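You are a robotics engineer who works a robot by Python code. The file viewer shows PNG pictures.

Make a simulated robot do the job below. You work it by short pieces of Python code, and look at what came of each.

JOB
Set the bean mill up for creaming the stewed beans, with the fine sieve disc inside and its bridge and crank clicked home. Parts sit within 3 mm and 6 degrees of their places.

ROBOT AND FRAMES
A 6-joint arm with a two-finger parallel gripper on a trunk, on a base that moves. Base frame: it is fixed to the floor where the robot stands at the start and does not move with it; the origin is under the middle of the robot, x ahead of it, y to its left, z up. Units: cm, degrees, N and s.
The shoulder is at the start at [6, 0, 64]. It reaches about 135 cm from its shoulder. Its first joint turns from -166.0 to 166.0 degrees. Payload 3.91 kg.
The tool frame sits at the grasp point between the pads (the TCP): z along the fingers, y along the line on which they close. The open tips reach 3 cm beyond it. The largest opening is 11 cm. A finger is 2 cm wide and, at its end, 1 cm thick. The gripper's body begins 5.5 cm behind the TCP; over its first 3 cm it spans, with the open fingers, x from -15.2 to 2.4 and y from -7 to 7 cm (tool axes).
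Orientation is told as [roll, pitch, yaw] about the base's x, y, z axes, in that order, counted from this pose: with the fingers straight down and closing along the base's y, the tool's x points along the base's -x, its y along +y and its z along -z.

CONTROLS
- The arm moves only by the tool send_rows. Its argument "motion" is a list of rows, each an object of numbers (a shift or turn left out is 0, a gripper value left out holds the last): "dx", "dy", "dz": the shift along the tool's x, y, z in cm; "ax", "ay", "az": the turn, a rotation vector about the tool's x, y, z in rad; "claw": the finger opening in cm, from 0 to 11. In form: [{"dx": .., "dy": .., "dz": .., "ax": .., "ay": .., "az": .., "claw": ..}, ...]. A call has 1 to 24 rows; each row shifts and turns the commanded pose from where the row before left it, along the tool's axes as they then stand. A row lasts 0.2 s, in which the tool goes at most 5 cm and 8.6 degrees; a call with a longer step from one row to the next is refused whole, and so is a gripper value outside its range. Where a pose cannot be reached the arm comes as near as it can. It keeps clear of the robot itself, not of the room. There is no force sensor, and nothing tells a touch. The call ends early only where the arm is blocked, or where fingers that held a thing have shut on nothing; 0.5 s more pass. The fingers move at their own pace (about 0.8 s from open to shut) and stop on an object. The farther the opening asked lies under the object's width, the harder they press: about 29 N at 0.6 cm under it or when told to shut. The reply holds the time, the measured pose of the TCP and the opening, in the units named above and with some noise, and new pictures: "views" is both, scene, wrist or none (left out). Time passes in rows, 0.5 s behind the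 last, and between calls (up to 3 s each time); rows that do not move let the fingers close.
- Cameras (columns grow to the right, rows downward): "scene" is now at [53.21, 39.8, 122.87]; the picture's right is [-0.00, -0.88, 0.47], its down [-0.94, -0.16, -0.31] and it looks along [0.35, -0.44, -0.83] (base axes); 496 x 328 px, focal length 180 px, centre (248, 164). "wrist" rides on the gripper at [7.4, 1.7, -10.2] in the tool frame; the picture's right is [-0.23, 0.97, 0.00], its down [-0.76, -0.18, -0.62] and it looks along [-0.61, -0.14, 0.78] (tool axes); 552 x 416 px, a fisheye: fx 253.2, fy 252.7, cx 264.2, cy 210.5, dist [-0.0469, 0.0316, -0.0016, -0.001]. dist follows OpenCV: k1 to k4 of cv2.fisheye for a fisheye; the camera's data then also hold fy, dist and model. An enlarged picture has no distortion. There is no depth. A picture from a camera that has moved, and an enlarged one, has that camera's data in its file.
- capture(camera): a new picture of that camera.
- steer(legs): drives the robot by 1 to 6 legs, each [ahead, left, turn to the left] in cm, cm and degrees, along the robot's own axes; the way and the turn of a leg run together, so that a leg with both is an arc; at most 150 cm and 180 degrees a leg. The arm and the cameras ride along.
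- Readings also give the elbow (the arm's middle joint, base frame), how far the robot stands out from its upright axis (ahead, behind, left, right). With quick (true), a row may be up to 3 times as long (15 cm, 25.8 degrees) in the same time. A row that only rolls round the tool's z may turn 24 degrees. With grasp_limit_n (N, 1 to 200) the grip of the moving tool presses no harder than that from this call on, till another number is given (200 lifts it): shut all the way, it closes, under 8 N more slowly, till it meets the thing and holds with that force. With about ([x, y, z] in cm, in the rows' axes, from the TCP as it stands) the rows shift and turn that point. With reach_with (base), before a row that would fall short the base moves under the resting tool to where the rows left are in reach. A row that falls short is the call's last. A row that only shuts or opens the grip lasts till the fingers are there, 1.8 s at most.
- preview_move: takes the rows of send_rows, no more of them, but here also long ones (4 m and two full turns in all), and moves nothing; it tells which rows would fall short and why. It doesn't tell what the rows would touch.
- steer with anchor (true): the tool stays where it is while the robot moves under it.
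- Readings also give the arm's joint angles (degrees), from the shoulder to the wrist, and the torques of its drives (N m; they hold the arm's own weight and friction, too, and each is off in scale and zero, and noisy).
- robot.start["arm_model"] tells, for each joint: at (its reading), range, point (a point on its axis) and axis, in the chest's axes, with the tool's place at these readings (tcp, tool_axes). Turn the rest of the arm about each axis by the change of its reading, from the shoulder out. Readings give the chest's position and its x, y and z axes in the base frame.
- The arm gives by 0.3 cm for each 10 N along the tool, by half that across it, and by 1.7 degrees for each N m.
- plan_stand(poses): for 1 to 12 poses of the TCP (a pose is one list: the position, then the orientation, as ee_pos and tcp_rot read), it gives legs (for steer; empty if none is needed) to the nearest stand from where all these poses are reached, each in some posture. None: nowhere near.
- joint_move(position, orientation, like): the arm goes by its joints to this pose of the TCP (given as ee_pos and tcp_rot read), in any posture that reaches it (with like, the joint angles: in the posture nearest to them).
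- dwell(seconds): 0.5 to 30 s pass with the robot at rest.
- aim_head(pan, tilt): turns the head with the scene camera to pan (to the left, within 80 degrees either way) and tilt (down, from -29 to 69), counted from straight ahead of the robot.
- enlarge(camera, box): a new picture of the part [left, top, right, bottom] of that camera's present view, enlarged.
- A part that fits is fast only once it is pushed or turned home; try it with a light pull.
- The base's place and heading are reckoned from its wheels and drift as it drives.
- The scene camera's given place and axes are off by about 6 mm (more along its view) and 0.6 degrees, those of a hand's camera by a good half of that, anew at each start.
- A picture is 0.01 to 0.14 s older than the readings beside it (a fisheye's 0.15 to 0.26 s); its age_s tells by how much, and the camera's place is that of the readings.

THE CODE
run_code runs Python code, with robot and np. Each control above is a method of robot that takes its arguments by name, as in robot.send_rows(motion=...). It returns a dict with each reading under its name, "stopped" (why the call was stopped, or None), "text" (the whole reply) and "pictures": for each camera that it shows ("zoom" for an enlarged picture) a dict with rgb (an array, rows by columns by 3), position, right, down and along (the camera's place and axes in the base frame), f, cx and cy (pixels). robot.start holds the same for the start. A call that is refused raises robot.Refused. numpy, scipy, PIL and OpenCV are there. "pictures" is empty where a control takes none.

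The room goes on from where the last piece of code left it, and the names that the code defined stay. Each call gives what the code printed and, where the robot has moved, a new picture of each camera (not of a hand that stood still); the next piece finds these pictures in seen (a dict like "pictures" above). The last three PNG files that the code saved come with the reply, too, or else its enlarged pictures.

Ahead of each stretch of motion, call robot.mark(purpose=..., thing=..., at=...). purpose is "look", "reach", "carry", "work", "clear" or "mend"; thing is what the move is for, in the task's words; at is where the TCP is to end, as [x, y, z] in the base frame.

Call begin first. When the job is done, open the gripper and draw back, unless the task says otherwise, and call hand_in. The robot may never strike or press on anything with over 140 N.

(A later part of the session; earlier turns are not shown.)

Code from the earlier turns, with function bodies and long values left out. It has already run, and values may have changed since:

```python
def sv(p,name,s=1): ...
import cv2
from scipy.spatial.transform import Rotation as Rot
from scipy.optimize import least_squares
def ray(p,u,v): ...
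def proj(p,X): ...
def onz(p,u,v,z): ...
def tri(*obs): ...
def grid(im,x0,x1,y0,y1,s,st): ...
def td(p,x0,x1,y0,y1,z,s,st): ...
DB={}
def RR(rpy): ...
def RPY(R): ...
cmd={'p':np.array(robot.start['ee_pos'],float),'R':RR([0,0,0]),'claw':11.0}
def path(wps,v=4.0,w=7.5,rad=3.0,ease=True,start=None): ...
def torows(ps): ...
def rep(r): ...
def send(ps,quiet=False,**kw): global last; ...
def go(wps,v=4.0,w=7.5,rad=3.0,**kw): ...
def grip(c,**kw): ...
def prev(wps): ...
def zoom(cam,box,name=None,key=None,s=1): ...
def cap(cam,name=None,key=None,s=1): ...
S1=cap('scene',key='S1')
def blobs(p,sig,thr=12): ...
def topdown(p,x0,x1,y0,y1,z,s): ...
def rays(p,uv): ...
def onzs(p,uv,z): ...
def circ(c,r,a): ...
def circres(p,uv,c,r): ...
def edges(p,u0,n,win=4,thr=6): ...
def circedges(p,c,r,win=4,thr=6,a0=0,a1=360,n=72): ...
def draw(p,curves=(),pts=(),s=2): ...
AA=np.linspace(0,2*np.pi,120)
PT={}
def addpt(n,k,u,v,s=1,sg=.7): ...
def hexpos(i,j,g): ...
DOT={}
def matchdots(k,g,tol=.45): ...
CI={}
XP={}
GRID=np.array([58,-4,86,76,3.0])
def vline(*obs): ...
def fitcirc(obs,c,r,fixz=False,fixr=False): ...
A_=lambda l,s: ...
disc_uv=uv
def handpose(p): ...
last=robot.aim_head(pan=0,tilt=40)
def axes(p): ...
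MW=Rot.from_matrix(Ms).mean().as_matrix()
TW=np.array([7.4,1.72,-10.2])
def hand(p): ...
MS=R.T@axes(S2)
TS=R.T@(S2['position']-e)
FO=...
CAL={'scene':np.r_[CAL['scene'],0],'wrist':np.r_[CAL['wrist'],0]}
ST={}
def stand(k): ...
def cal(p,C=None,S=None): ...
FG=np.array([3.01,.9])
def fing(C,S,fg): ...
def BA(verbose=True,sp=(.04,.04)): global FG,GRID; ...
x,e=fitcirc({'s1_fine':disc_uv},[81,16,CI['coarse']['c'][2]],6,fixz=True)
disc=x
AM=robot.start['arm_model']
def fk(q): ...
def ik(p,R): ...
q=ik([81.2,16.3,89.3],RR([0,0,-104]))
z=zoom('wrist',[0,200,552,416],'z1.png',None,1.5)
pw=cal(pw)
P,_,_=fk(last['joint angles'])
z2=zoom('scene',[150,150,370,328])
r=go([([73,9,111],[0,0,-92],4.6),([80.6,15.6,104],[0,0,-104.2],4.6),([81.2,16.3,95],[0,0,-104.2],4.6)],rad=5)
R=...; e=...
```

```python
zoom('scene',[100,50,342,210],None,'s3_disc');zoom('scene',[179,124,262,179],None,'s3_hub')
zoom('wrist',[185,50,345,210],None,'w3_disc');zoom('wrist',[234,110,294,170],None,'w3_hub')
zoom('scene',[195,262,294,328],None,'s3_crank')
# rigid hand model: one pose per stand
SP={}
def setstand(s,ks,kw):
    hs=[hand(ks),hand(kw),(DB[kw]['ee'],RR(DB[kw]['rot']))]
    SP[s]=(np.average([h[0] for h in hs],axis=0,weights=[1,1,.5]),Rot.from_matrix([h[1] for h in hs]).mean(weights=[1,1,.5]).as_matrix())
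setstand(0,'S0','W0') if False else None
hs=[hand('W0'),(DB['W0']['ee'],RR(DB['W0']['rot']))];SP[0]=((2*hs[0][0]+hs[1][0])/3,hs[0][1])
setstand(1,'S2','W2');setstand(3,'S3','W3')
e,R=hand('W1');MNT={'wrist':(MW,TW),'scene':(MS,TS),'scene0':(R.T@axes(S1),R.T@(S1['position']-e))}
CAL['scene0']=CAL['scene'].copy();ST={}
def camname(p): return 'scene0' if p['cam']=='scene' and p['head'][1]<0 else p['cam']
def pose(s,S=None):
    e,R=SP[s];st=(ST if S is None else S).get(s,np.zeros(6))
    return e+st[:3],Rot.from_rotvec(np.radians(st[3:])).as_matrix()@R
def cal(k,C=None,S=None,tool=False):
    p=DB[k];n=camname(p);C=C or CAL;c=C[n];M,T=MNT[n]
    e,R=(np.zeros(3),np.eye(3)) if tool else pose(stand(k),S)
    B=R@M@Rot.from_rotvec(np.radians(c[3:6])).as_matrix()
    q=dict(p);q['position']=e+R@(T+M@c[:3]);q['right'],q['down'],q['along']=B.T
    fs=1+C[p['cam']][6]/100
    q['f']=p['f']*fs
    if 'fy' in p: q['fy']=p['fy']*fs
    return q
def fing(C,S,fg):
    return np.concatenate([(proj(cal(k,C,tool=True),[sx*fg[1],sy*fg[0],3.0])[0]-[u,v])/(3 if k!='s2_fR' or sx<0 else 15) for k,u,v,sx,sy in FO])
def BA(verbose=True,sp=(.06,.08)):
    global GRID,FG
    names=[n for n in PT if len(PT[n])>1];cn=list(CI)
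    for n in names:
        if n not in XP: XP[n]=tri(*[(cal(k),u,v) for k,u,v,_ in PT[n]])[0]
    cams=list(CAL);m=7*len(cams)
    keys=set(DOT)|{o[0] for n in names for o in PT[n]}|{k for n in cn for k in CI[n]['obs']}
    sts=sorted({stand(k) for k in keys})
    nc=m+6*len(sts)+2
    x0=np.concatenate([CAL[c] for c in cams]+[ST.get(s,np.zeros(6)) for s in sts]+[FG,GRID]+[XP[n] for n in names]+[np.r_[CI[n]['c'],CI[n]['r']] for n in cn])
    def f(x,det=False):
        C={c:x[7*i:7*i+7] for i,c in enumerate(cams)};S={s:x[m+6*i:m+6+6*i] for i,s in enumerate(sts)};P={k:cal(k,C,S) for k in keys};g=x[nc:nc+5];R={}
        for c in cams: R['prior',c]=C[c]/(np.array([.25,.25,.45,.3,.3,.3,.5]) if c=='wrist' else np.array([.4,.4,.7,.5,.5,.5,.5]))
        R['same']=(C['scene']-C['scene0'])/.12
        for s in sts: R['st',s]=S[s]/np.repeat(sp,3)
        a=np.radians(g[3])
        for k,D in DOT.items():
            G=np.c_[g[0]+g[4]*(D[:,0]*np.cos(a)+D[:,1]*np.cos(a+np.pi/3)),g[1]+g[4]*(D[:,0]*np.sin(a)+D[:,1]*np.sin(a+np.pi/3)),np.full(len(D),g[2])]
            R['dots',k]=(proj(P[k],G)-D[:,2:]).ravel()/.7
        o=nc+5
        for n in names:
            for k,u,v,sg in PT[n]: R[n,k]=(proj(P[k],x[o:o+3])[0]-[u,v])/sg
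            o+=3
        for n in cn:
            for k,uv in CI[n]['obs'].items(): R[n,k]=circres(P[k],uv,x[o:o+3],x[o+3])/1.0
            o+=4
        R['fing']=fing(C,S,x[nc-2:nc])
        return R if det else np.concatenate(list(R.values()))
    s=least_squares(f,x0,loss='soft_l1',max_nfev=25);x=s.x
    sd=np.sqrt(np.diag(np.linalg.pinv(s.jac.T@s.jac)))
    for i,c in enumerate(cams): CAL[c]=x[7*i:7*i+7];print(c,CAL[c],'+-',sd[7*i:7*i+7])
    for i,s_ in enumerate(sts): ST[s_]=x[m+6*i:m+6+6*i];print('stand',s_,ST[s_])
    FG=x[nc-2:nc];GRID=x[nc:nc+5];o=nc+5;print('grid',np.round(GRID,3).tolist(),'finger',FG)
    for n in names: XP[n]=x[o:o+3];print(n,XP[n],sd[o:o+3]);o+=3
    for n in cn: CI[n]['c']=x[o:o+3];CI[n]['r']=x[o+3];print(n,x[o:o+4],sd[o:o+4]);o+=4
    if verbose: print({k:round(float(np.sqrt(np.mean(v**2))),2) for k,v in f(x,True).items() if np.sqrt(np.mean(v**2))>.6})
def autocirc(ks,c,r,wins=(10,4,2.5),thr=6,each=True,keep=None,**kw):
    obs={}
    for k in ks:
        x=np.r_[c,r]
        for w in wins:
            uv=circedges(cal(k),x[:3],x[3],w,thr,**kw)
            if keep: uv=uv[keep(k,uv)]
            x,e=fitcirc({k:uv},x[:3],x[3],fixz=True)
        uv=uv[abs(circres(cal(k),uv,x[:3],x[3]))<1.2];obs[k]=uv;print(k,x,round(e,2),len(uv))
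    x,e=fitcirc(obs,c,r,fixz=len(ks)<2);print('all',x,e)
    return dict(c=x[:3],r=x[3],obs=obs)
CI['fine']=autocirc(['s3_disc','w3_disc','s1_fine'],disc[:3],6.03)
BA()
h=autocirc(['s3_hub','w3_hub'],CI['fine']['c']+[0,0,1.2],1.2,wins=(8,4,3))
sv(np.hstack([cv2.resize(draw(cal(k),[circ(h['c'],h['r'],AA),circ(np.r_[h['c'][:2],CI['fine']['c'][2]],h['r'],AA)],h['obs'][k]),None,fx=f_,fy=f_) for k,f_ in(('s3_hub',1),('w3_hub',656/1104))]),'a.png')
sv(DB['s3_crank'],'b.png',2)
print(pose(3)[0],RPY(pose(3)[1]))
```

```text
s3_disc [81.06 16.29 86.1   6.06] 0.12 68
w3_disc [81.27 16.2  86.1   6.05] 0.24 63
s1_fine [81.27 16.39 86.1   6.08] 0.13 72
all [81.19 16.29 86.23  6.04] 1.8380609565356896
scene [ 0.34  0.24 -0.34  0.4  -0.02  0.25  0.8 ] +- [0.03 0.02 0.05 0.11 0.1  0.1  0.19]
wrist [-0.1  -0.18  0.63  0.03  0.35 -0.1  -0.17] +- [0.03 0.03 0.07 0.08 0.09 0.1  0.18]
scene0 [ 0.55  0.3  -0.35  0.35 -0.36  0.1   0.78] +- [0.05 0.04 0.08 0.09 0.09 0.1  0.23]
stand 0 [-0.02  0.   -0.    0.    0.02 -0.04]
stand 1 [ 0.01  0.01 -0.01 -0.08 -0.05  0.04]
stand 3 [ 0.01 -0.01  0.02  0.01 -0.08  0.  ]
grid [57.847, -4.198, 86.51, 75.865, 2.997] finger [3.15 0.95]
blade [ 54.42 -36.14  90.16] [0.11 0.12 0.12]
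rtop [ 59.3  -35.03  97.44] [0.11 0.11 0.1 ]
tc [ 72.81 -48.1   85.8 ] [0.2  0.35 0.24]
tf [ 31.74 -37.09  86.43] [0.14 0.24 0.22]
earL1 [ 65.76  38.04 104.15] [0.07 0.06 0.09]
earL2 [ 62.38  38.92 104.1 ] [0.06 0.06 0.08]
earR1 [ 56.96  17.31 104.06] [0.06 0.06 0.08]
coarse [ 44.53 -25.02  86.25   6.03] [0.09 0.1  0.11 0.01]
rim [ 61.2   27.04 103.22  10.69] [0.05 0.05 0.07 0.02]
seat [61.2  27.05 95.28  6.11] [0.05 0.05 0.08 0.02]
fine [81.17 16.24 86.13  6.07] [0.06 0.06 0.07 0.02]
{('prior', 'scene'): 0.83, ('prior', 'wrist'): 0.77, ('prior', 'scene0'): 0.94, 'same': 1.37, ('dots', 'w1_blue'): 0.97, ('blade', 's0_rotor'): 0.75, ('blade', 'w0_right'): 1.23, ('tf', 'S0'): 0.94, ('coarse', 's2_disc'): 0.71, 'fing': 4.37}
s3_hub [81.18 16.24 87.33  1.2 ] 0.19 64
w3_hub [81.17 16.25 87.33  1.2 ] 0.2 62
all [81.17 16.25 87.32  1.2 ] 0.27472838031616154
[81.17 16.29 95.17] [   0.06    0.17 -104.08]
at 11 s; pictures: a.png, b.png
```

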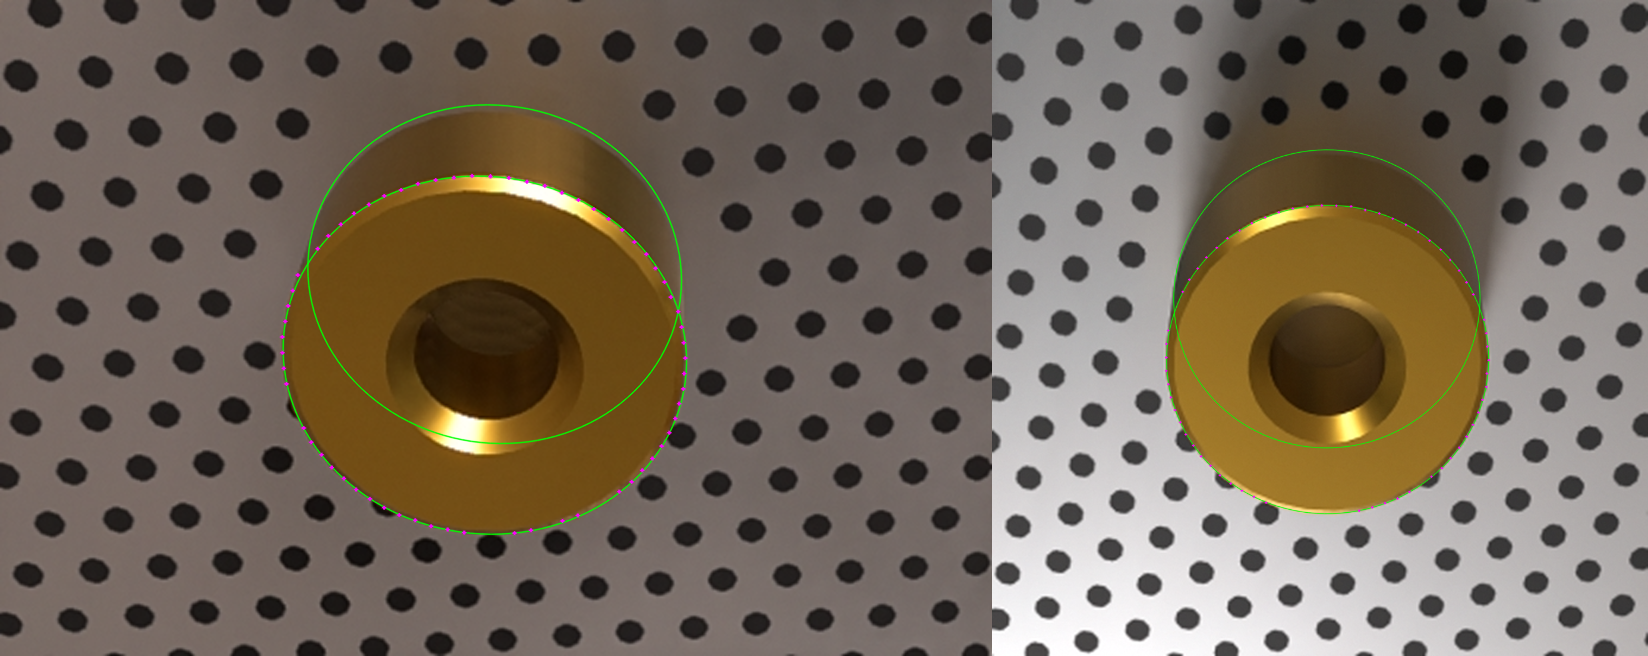

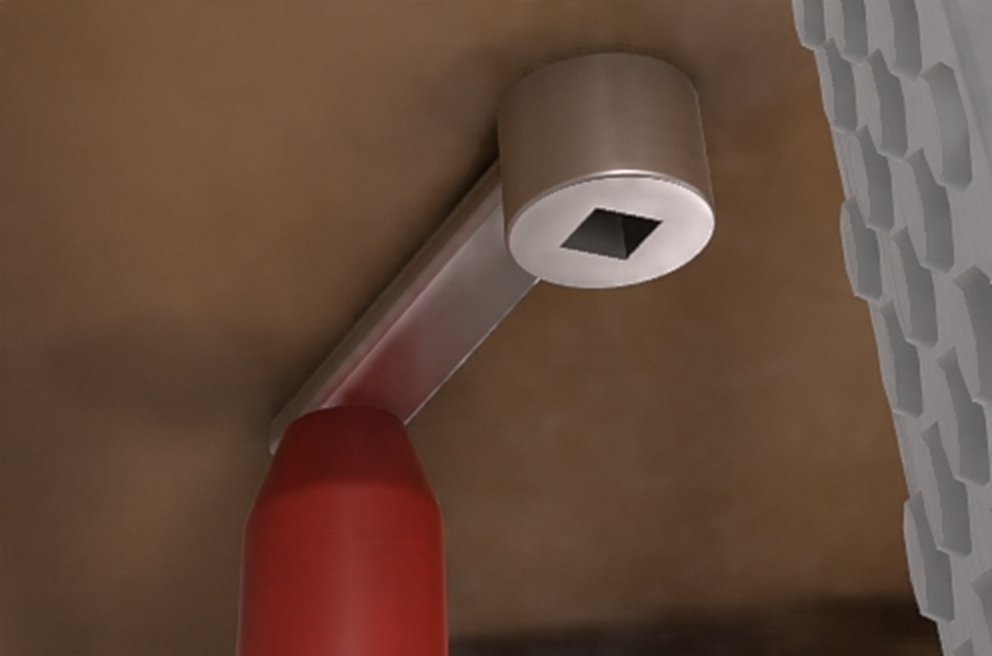

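```python
for k in DB:
    if k.lower().startswith(('s2','s3','w1','w2','w3')): e,R=hand(k);print(k,e,RPY(R))
a=zoom('scene',[105,175,188,230],None,'s3_fL');b=zoom('scene',[240,172,323,227],None,'s3_fR')
c=zoom('wrist',[175,160,245,230],None,'w3_fR');d=zoom('wrist',[285,135,355,205],None,'w3_fL')
sv(np.hstack([a['rgb'],b['rgb']]),'a.png',2)
sv(np.hstack([c['rgb'],d['rgb']]),'b.png',1.5)
```

```text
W1 [ 47.98   4.9  115.03] [ 0.34  0.18 -0.02]
w1_bowl [ 47.98   4.9  115.03] [ 0.34  0.18 -0.02]
w1_rotor [ 47.98   4.9  115.03] [ 0.34  0.18 -0.02]
w1_disc [ 47.98   4.9  115.03] [ 0.34  0.18 -0.02]
w1_blue [ 47.98   4.9  115.03] [ 0.34  0.18 -0.02]
w1_corner [ 47.98   4.9  115.03] [ 0.34  0.18 -0.02]
w1_corner2 [ 47.98   4.9  115.03] [ 0.34  0.18 -0.02]
S2 [ 47.98   4.9  115.04] [ 0.34  0.19 -0.02]
W2 [ 47.98   4.9  115.04] [ 0.34  0.19 -0.02]
s2_blue [ 47.98   4.9  115.04] [ 0.34  0.19 -0.02]
s2_disc [ 47.98   4.9  115.04] [ 0.34  0.19 -0.02]
s2_bowl [ 47.98   4.9  115.04] [ 0.34  0.19 -0.02]
s2_tf [ 47.98   4.9  115.04] [ 0.34  0.19 -0.02]
s2_fL [ 47.98   4.9  115.04] [ 0.34  0.19 -0.02]
s2_fR [ 47.98   4.9  115.04] [ 0.34  0.19 -0.02]
w2_fR [ 47.98   4.9  115.04] [ 0.34  0.19 -0.02]
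w2_fL [ 47.98   4.9  115.04] [ 0.34  0.19 -0.02]
S3 [81.14 16.3  95.13] [   0.07    0.19 -104.09]
W3 [81.22 16.32 95.17] [  -0.01    0.11 -104.05]
s3_disc [81.14 16.3  95.13] [   0.07    0.19 -104.09]
s3_hub [81.14 16.3  95.13] [   0.07    0.19 -104.09]
w3_disc [81.22 16.32 95.17] [  -0.01    0.11 -104.05]
w3_hub [81.22 16.32 95.17] [  -0.01    0.11 -104.05]
s3_crank [81.14 16.3  95.13] [   0.07    0.19 -104.09]
at 11 s; pictures: a.png, b.png
```

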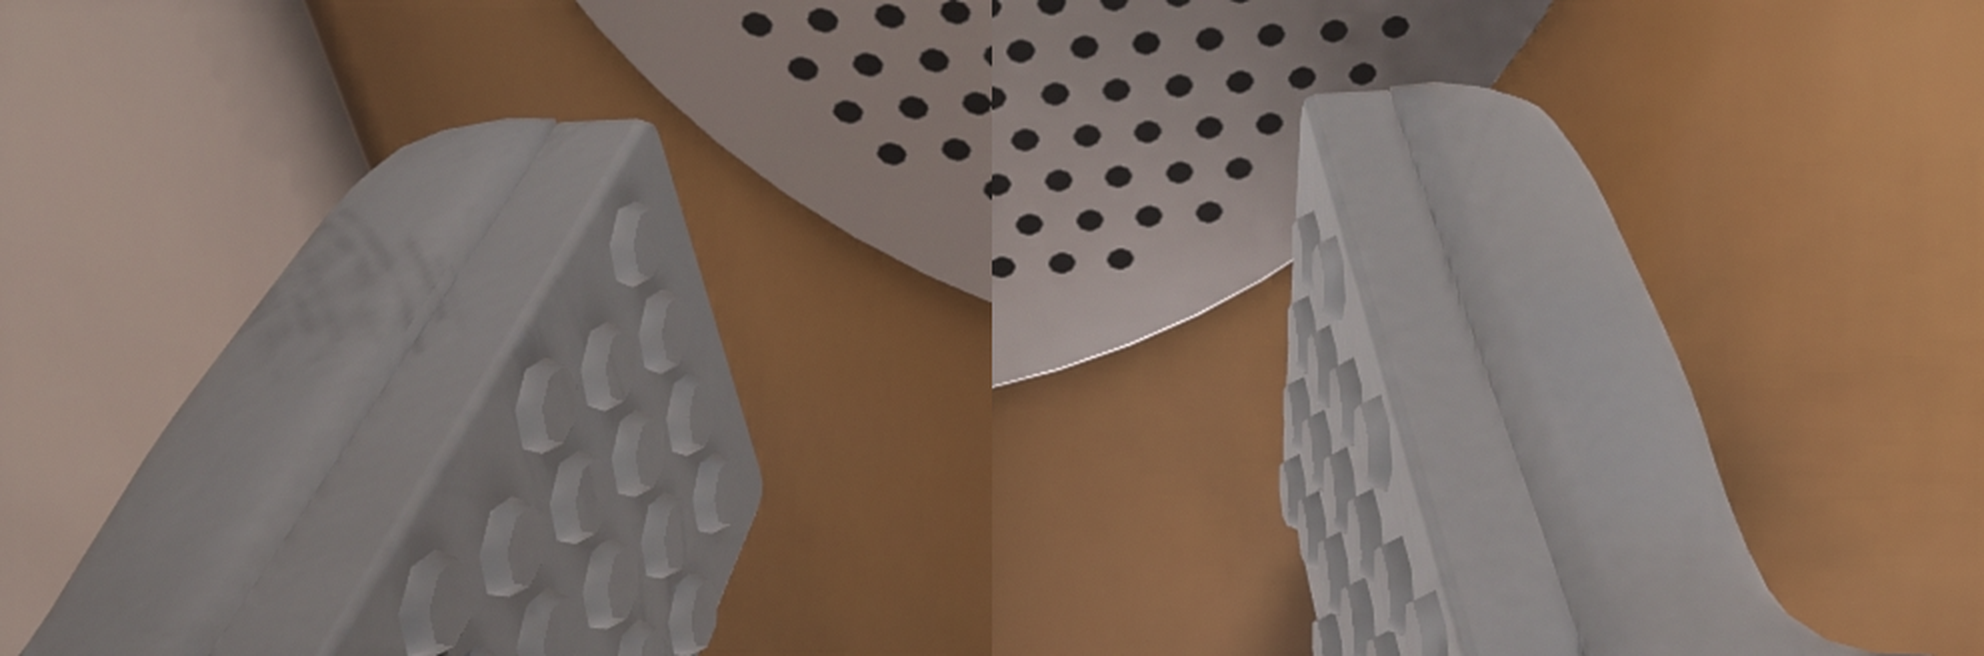

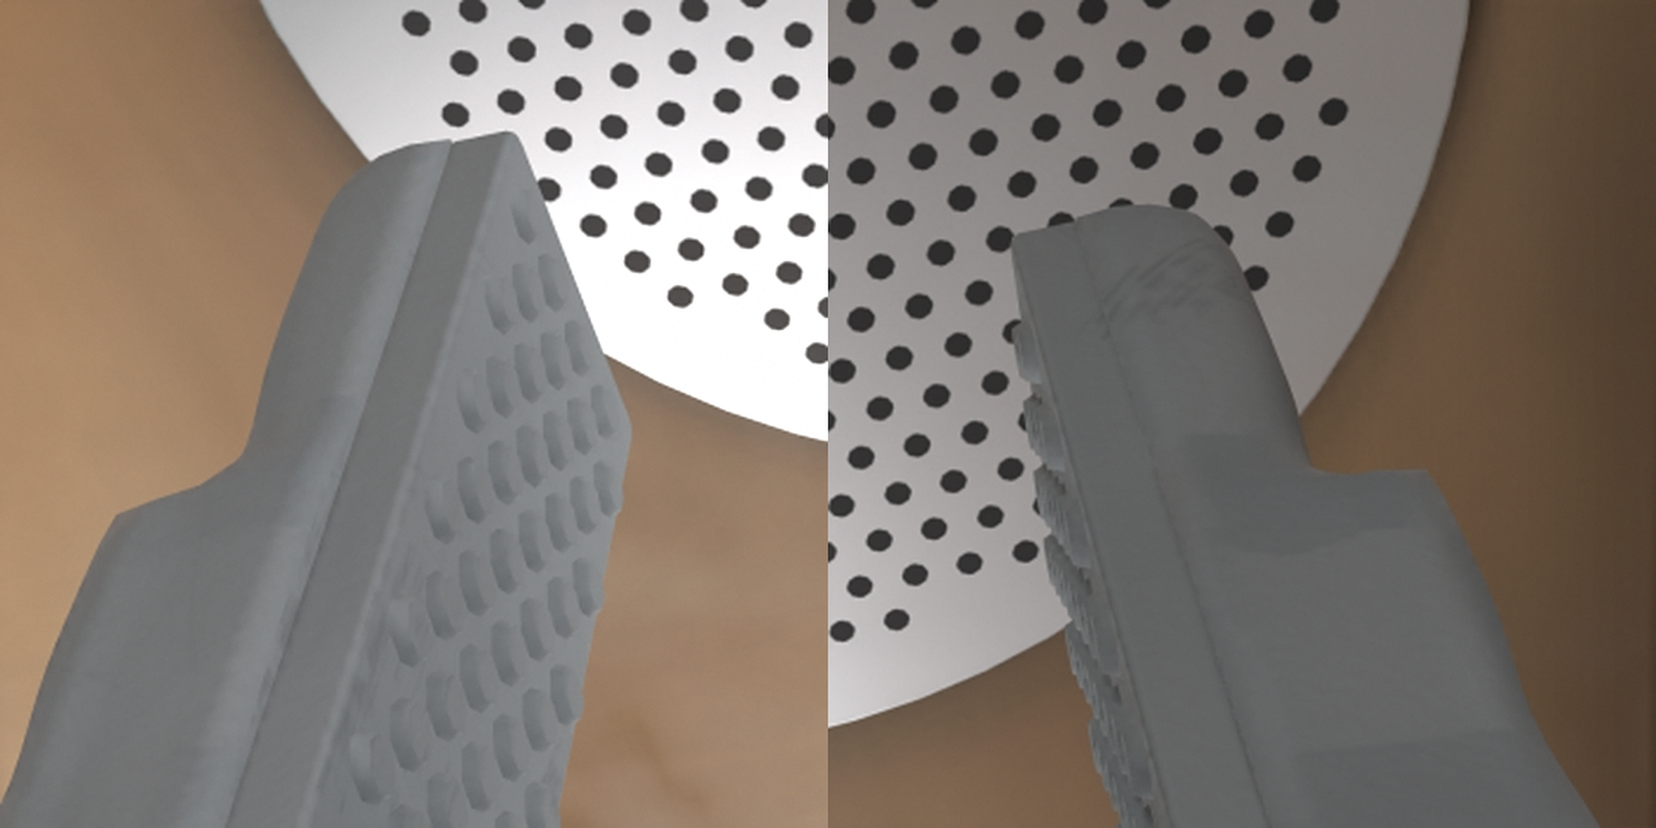

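```python
Cold={'scene':np.array([0.51,0.24,-0.17,0.47,-0.38,0.06,-0.06]),'wrist':np.array([0.08,-0.2,0.6,0.05,0.23,-0.11,0.33])}
FO3=[('s3_fL',653/2,119/2,-1,1),('s3_fL',766/2,490/2,1,1),('s3_fR',(1303-992)/2,95/2,-1,-1),('w3_fR',515/1.5,130/1.5,1,-1),('w3_fR',633/1.5,422/1.5,-1,-1),('w3_fL',(1011-828)/1.5,237/1.5,1,1)]
for k,u,v,sx,sy in FO+FO3: print(k,sx,sy,onz(cal(k,Cold,tool=True),u,v,3.0))
for k in['s3_hub','w3_hub']:
    X=onzs(cal(k,Cold,tool=True),h['obs'][k],7.85)
    print(k,least_squares(lambda x:np.linalg.norm(X[:,:2]-x[:2],axis=1)-x[2],[0,0,1.2]).x)
```

```text
s2_fL -1 1 [-0.97  3.    3.  ]
s2_fL 1 1 [0.95 3.01 3.  ]
s2_fR -1 -1 [-0.98 -3.    3.  ]
s2_fR 1 -1 [ 1.22 -3.01  3.  ]
w2_fR 1 -1 [ 0.96 -3.02  3.  ]
w2_fR -1 -1 [-0.93 -2.99  3.  ]
w2_fL 1 1 [0.95 3.01 3.  ]
s3_fL -1 1 [-1.03  2.23  3.  ]
s3_fL 1 1 [0.89 2.22 3.  ]
s3_fR -1 -1 [-1.03 -2.59  3.  ]
w3_fR 1 -1 [ 0.96 -2.41  3.  ]
w3_fR -1 -1 [-0.92 -2.39  3.  ]
w3_fL 1 1 [0.95 2.42 3.  ]
s3_hub [-0.06 -0.08  1.2 ]
w3_hub [-0.08  0.14  1.2 ]
at 11 s; pictures: none, as the robot has not moved
```

```python
HD={};PIV=np.array([-8.5,0,-13.05])
def hstand(k):
    import re
    return int(re.match(r'[sSwW](\d+)',k).group(1))
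FOS={2:FO,3:FO3};GAP={2:5.9,3:4.72}
CAL={'scene':Cold['scene'].copy(),'wrist':Cold['wrist'].copy()};FG=np.array([.06,.96])
def cal(k,C=None,S=None,H=None,tool=False):
    p=DB[k];n=camname(p);C=C or CAL;c=C[p['cam']];M,T=MNT[n]
    e,R=(np.zeros(3),np.eye(3)) if tool else pose(stand(k),S)
    if p['cam']=='scene':
        hd=(HD if H is None else H).get(hstand(k),np.zeros(2))
        Q=Rot.from_rotvec(np.radians(hd[0]*np.array([1.,0,0])+hd[1]*M[:,0])).as_matrix();M=Q@M;T=PIV+Q@(T-PIV)
    B=R@M@Rot.from_rotvec(np.radians(c[3:6])).as_matrix()
    q=dict(p);q['position']=e+R@(T+M@c[:3]);q['right'],q['down'],q['along']=B.T
    fs=1+c[6]/100;q['f']=p['f']*fs
    if 'fy' in p: q['fy']=p['fy']*fs
    return q
def fing(C,H,fg):
    return np.concatenate([(proj(cal(k,C,None,H,tool=True),[sx*fg[1],sy*(GAP[s]/2+fg[0]),3.0])[0]-[u,v])/(2 if k!='s2_fR' or sx<0 else 25) for s in FOS for k,u,v,sx,sy in FOS[s]])
def BA(verbose=True,sp=(.06,.08)):
    global GRID,FG
    names=[n for n in PT if len(PT[n])>1];cn=list(CI)
    for n in names:
        if n not in XP: XP[n]=tri(*[(cal(k),u,v) for k,u,v,_ in PT[n]])[0]
    cams=list(CAL);m=7*len(cams)
    keys=set(DOT)|{o[0] for n in names for o in PT[n]}|{k for n in cn for k in CI[n]['obs']}
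    sts=sorted({stand(k) for k in keys});hs=sorted({hstand(k) for k in keys if DB[k]['cam']=='scene'})
    m2=m+6*len(sts);nc=m2+2*len(hs)+2
    x0=np.concatenate([CAL[c] for c in cams]+[ST.get(s,np.zeros(6)) for s in sts]+[HD.get(s,np.zeros(2)) for s in hs]+[FG,GRID]+[XP[n] for n in names]+[np.r_[CI[n]['c'],CI[n]['r']] for n in cn])
    def f(x,det=False):
        C={c:x[7*i:7*i+7] for i,c in enumerate(cams)};S={s:x[m+6*i:m+6+6*i] for i,s in enumerate(sts)};H={s:x[m2+2*i:m2+2*i+2] for i,s in enumerate(hs)}
        P={k:cal(k,C,S,H) for k in keys};g=x[nc:nc+5];R={}
        for c in cams: R['prior',c]=C[c]/(np.array([.25,.25,.45,.3,.3,.3,.5]) if c=='wrist' else np.array([.4,.4,.7,.5,.5,.5,.5]))
        for s in sts: R['st',s]=S[s]/np.repeat(sp,3)
        for s in hs: R['hd',s]=H[s]/.35
        a=np.radians(g[3])
        for k,D in DOT.items():
            G=np.c_[g[0]+g[4]*(D[:,0]*np.cos(a)+D[:,1]*np.cos(a+np.pi/3)),g[1]+g[4]*(D[:,0]*np.sin(a)+D[:,1]*np.sin(a+np.pi/3)),np.full(len(D),g[2])]
            R['dots',k]=(proj(P[k],G)-D[:,2:]).ravel()/.7
        o=nc+5
        for n in names:
            for k,u,v,sg in PT[n]: R[n,k]=(proj(P[k],x[o:o+3])[0]-[u,v])/sg
            o+=3
        for n in cn:
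            for k,uv in CI[n]['obs'].items(): R[n,k]=circres(P[k],uv,x[o:o+3],x[o+3])/1.0
            o+=4
        R['fing']=fing(C,H,x[nc-2:nc])
        return R if det else np.concatenate(list(R.values()))
    s=least_squares(f,x0,loss='soft_l1',max_nfev=25);x=s.x
    sd=np.sqrt(np.diag(np.linalg.pinv(s.jac.T@s.jac)))
    for i,c in enumerate(cams): CAL[c]=x[7*i:7*i+7];print(c,CAL[c],'+-',sd[7*i:7*i+7])
    for i,s_ in enumerate(sts): ST[s_]=x[m+6*i:m+6+6*i];print('stand',s_,ST[s_])
    for i,s_ in enumerate(hs): HD[s_]=x[m2+2*i:m2+2*i+2]
    print('head',HD)
    FG=x[nc-2:nc];GRID=x[nc:nc+5];o=nc+5;print('grid',np.round(GRID,3).tolist(),'finger',FG)
    for n in names: XP[n]=x[o:o+3];print(n,XP[n],sd[o:o+3]);o+=3
    for n in cn: CI[n]['c']=x[o:o+3];CI[n]['r']=x[o+3];print(n,x[o:o+4],sd[o:o+4]);o+=4
    if verbose: print({k:round(float(np.sqrt(np.mean(v**2))),2) for k,v in f(x,True).items() if np.sqrt(np.mean(v**2))>.6})
# crank square corners
for n,a_,b_ in [('sq1',(579,526),(627,260)),('sq2',(615,508),(559,247)),('sq3',(647,544),(596,208)),('sq4',(613,562),(664,222))]:
    addpt(n,'s0_crank',*a_,2,1);addpt(n,'s3_crank',*b_,2,1)
BA()
h=autocirc(['s3_hub','w3_hub'],CI['fine']['c']+[0,0,1.2],1.2,wins=(8,4,3))
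print(pose(3)[0],RPY(pose(3)[1]))
```

```text
scene [ 0.47  0.26 -0.28  0.39 -0.32  0.09  0.33] +- [0.03 0.03 0.04 0.18 0.07 0.09 0.14]
wrist [ 0.11 -0.21  0.52 -0.07  0.1  -0.18  0.23] +- [0.02 0.02 0.06 0.07 0.08 0.08 0.18]
stand 0 [-0.01  0.01 -0.05  0.13  0.02 -0.02]
stand 1 [ 0.04 -0.    0.01 -0.01 -0.    0.03]
stand 3 [-0.04 -0.01  0.03  0.03  0.01 -0.01]
head {0: array([0.07, 0.02]), 1: array([0.11, 0.06]), 2: array([0.15, 0.07]), 3: array([-0.44, -0.02])}
grid [57.939, -4.202, 86.467, 75.875, 3.003] finger [0.08 0.96]
blade [ 54.49 -36.26  90.15] [0.11 0.14 0.11]
rtop [ 59.39 -35.15  97.43] [0.11 0.13 0.09]
tc [ 72.98 -48.37  85.73] [0.2  0.39 0.25]
tf [ 31.6  -37.55  86.05] [0.15 0.26 0.21]
earL1 [ 65.88  38.12 104.05] [0.06 0.06 0.08]
earL2 [ 62.48  39.   104.  ] [0.06 0.06 0.08]
earR1 [ 57.03  17.4  104.04] [0.05 0.06 0.08]
sq1 [82.66 34.96 87.43] [0.07 0.08 0.07]
sq2 [83.37 34.34 87.43] [0.07 0.08 0.07]
sq3 [82.75 33.65 87.44] [0.07 0.08 0.07]
sq4 [82.04 34.25 87.45] [0.07 0.08 0.07]
coarse [ 44.58 -25.09  86.19   6.05] [0.09 0.11 0.1  0.01]
rim [ 61.3   27.1  103.15  10.71] [0.05 0.04 0.07 0.02]
seat [61.31 27.1  95.17  6.13] [0.05 0.05 0.07 0.01]
fine [81.24 16.24 86.22  6.05] [0.06 0.05 0.07 0.01]
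{('prior', 'scene'): 0.7, ('prior', 'wrist'): 0.65, ('st', 0): 0.78, ('hd', 3): 0.9, ('dots', 'w1_blue'): 0.94, ('blade', 'w0_right'): 1.15, ('blade', 'w1_rotor'): 0.62, ('tf', 'S0'): 0.67, 'fing': 0.63}
s3_hub [81.22 16.23 87.42  1.2 ] 0.23 64
w3_hub [81.25 16.25 87.42  1.2 ] 0.2 61
all [81.23 16.24 87.39  1.2 ] 0.46251644991113616
[81.12 16.3  95.18] [  -0.03    0.17 -104.09]
at 11 s; pictures: none, as the robot has not moved
```

```python
robot.mark(purpose='reach',thing='fine sieve disc',at=[81.3,16.25,89.25])
go([([81.3,16.25,89.25],[0,0,-104.2],3.8)],v=2.5)
grip(1.6)
def newstand(s):
    cap('scene',None,'S%d'%s);cap('wrist',None,'W%d'%s);setstand(s,'S%d'%s,'W%d'%s);GAP[s]=last['finger_gap']
    HD[s]=HD[max(k for k in HD if k<s)].copy()
    print('stand',s,SP[s][0],RPY(SP[s][1]),'off cmd',SP[s][0]-cmd['p'])
newstand(4)
def zat(cam,s,X,half,key,tool=False):
    p=cal(('S%d' if cam=='scene' else 'W%d')%s,tool=tool);u,v=proj(p,X)[0]
    hv=half*(328/496 if cam=='scene' else 1);W,H=(496,328) if cam=='scene' else (552,416)
    u=np.clip(u,half,W-half);v=np.clip(v,hv,H-hv)
    return zoom(cam,[u-half,v-hv,u+half,v+hv],None,('s%d_' if cam=='scene' else 'w%d_')%s+key)
def side(*ims,h=760): return np.hstack([cv2.resize(i,(int(i.shape[1]*h/i.shape[0]),h),interpolation=cv2.INTER_CUBIC) for i in ims])
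a=zat('scene',4,[0,0,2.5],70,'hub',True);b=zat('wrist',4,[0,0,2.5],45,'hub',True)
sv(side(a['rgb'],b['rgb']),'a.png')
```

```text
t 12.2 ee [81.37, 16.33, 89.35] rot [-0.3, 0.0, -104.1] gap 3.89 | cmd [81.3  16.25 89.25] [   0.     0.  -104.2] | stopped None
   q [-12.2, 17.6, 0.0, 86.3, 0.1, 76.0, 116.2] tau [0.19, -45.14, -3.41, -22.84, 0.04, 0.09, -0.43]
t 12.8 ee [81.42, 16.32, 89.31] rot [0.2, 0.0, -104.1] gap 2.32 | cmd [81.3  16.25 89.25] [   0.     0.  -104.2] | stopped None
   q [-12.2, 17.6, 0.0, 86.4, -0.1, 75.6, 116.3] tau [0.18, -43.88, -2.65, -21.93, 0.08, 0.2, -0.4]
stand 4 [81.35 16.27 89.37] [   0.26    0.06 -104.12] off cmd [0.05 0.02 0.12]
at 13 s; pictures: scene, wrist, a.png
```

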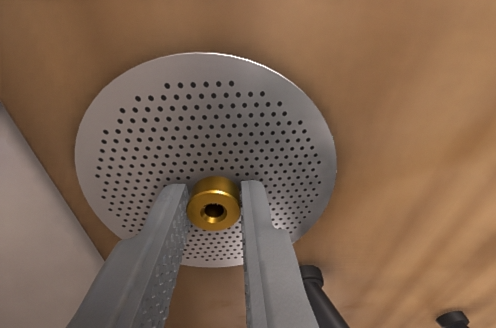

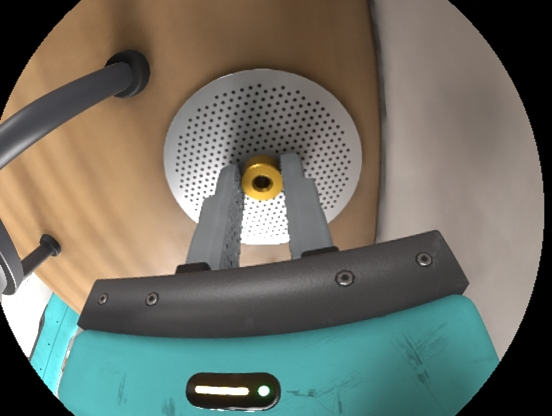

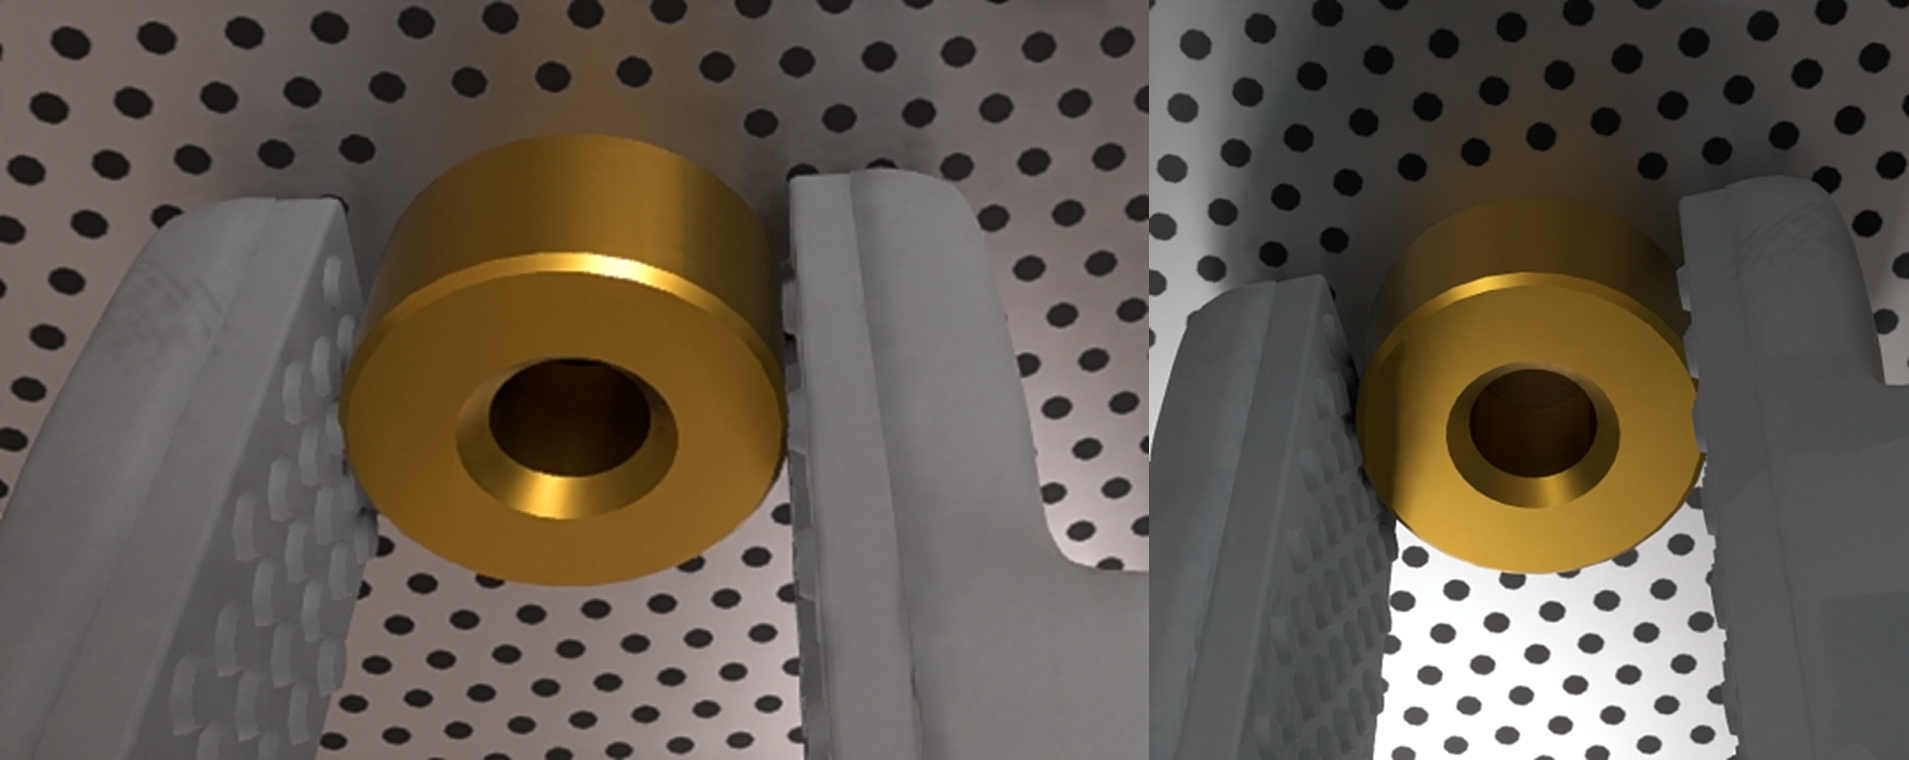

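```python
robot.mark(purpose='carry',thing='fine sieve disc',at=[61.3,27.1,98.6])
go([([80.8,16.4,93],[0,0,-104.2]),([79.2,17.2,110.5],[0,0,-102]),([61.3,27.1,111],[0,0,-90]),([61.3,27.1,103.5],[0,0,-90])],v=3.5,rad=4)
newstand(5)
a=zoom('scene',[40,30,400,268],None,'s5_disc');b=zoom('wrist',[150,45,375,255],None,'w5_disc')
sv(side(a['rgb'],b['rgb']),'a.png')
```

```text
t 16.6 ee [61.21, 27.24, 103.78] rot [0.0, -0.1, -89.9] gap 1.35 | cmd [ 61.3  27.1 103.5] [  0.   0. -90.] | stopped stopped in row 16: the held thing left the tool; the commanded pose is now the measured one
   q [-26.3, 1.6, 0.0, 91.8, -0.1, 86.5, 116.3] tau [-1.0, -27.38, -2.88, -21.99, 0.11, 0.0, -0.41]
time_s: 16.6
ee_pos: [61.21, 27.24, 103.78]
tcp_rot: [0.0, -0.1, -89.9]
finger_gap: 1.35
joint angles: [-26.3, 1.6, 0.0, 91.8, -0.1, 86.5, 116.3]
joint torques: [-1.0, -27.38, -2.88, -21.99, 0.11, 0.0, -0.41]
elbow: [11.5, 2.58, 123.12]
joints allow a turn about the tool's z of: [50.0, -280.0]
robot x, y, heading: [0.05, -0.15, 0.0]
stands out: [66.8, 30.5, 37.3, 30.5]
chest position: [6.13, 0.07, 63.86]
chest axes: [[1.0, 0.0, -0.0028], [0.0, 1.0, -0.0009], [0.0028, 0.0009, 1.0]]
head pan, tilt: [-4.6, 29.9]
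stopped in row 16: the held thing left the tool; the commanded pose is now the measured one
stand 5 [ 61.23  27.28 103.71] [  0.11  -0.09 -89.97] off cmd [-0.07  0.18  0.21]
at 17 s; pictures: scene, wrist, a.png
```

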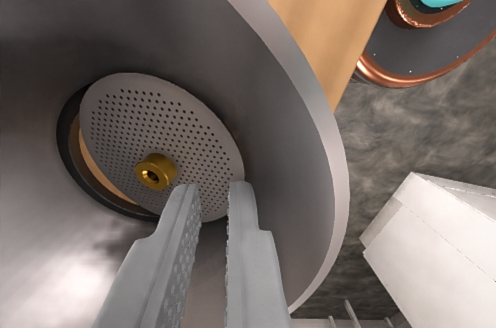

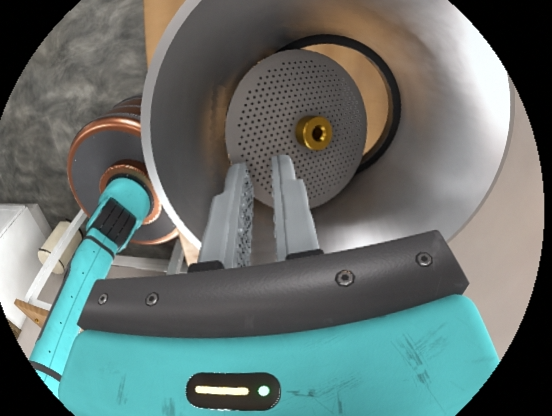

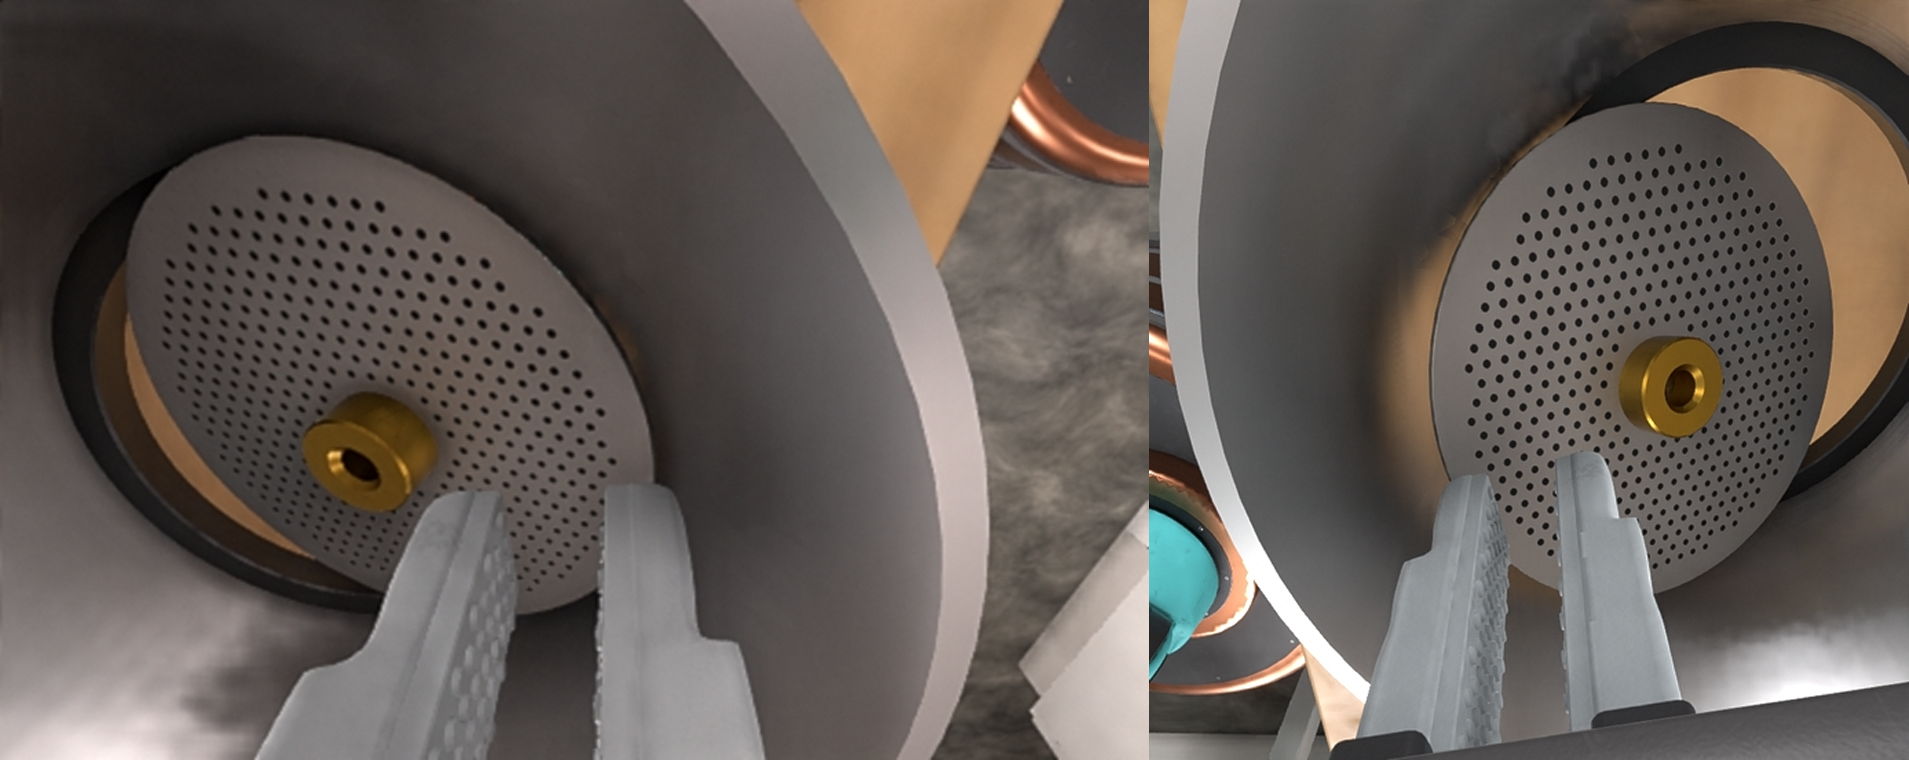

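```python
cmd['p']=np.array(last['ee_pos']);cmd['R']=RR(last['tcp_rot'])
ims=[]
tf=XP['tf'];a=np.radians(GRID[3]);tv=np.array([np.cos(a),np.sin(a),0]);nv=np.array([tv[1],-tv[0],0])
cur=[circ(CI['rim']['c'],CI['rim']['r'],AA),circ(CI['seat']['c'],CI['seat']['r'],AA),circ(CI['seat']['c'],7.1,AA),tf+np.outer(np.linspace(0,170,200),tv),XP['tc']+np.outer(np.linspace(0,170,200),tv)]
for k in ['W1','W3','W4','W5']: ims.append(draw(cal(k),cur,s=1.75))
sv(np.vstack([np.hstack(ims[:2]),np.hstack(ims[2:])]),'a.png')
```

```text
at 17 s; pictures: a.png
```

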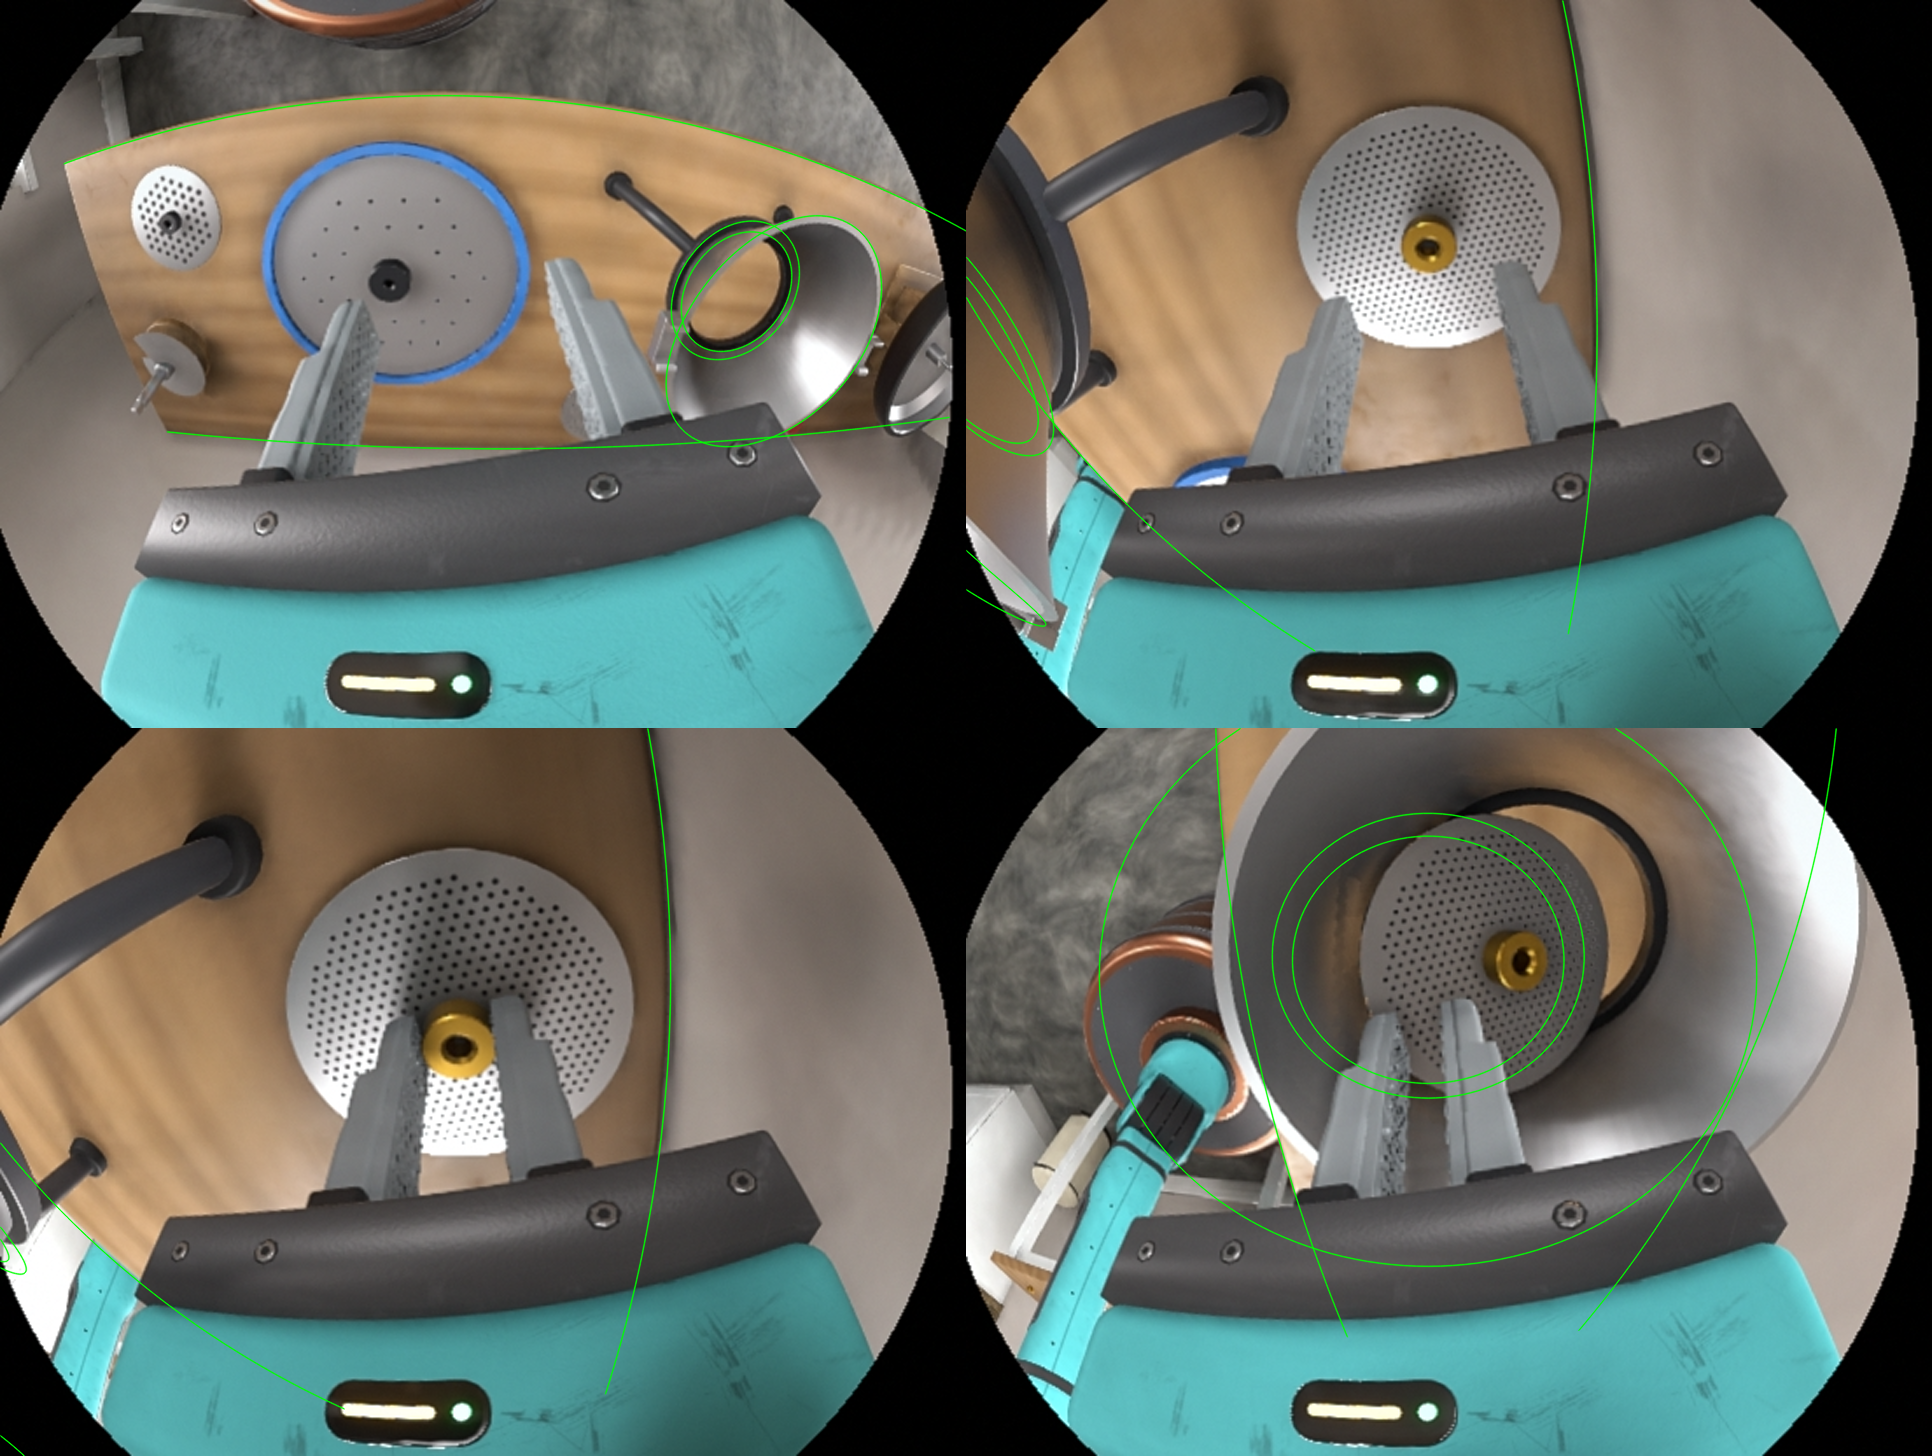

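```python
zf=86.7
print('old feet',onz(cal('w0_bowl'),(1534-828)/1.5,165/1.5,zf),onz(cal('w0_bowl'),(1282-828)/1.5,525/1.5,zf),onz(cal('W1'),883/2.5,264/2.5,zf),onz(cal('s2_bowl'),885/2,442/2,zf))
print('st3',onz(cal('W3'),167,62,zf),onz(cal('W3'),77,211,zf),onz(cal('S3'),405,267,zf))
print('st4',onz(cal('W4'),126,75,zf),onz(cal('W4'),50,246,zf),onz(cal('S4'),310,275,zf),onz(cal('S4'),453,320,zf))
x,e=fitcirc({'W5':A_([(141,125),(160,40),(511,110),(495,200),(165,225),(185,5)],1)},[65,29,103.15],10.71,fixz=True);print(x,e)
rim5=autocirc(['W5'],x[:3],x[3],wins=(4,2))
seat5=autocirc(['W5'],np.r_[rim5['c'][:2],95.17],6.13,wins=(3,2),a0=-40,a1=120)
zoom('wrist',[255,15,425,185],None,'w5_seat')
sv(draw(cal('W5'),[circ(rim5['c'],rim5['r'],AA),circ(seat5['c'],seat5['r'],AA)],s=2.5),'a.png')
sv(side(DB['S3']['rgb'],DB['S4']['rgb'],h=660),'b.png')
```

```text
old feet [57.85 38.47 86.7 ] [72.74 24.25 86.7 ] [52.86 18.4  86.7 ] [53.16 18.45 86.7 ]
st3 [77.98 25.27 86.7 ] [58.57 19.76 86.7 ] [63.59 38.9  86.7 ]
st4 [78.08 25.31 86.7 ] [58.82 19.91 86.7 ] [77.44 24.14 86.7 ] [64.22 37.59 86.7 ]
[ 66.4   27.61 103.15  11.05] 0.4102923017438177
W5 [ 66.3   27.76 103.15  10.84] 0.71 20
all [ 66.28  27.74 103.15  10.84] 0.5204079831497335
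W5 [66.29 27.65 95.17  6.08] 0.55 45
all [66.37 27.69 95.17  6.03] 0.3275128787181371
at 17 s; pictures: a.png, b.png
```

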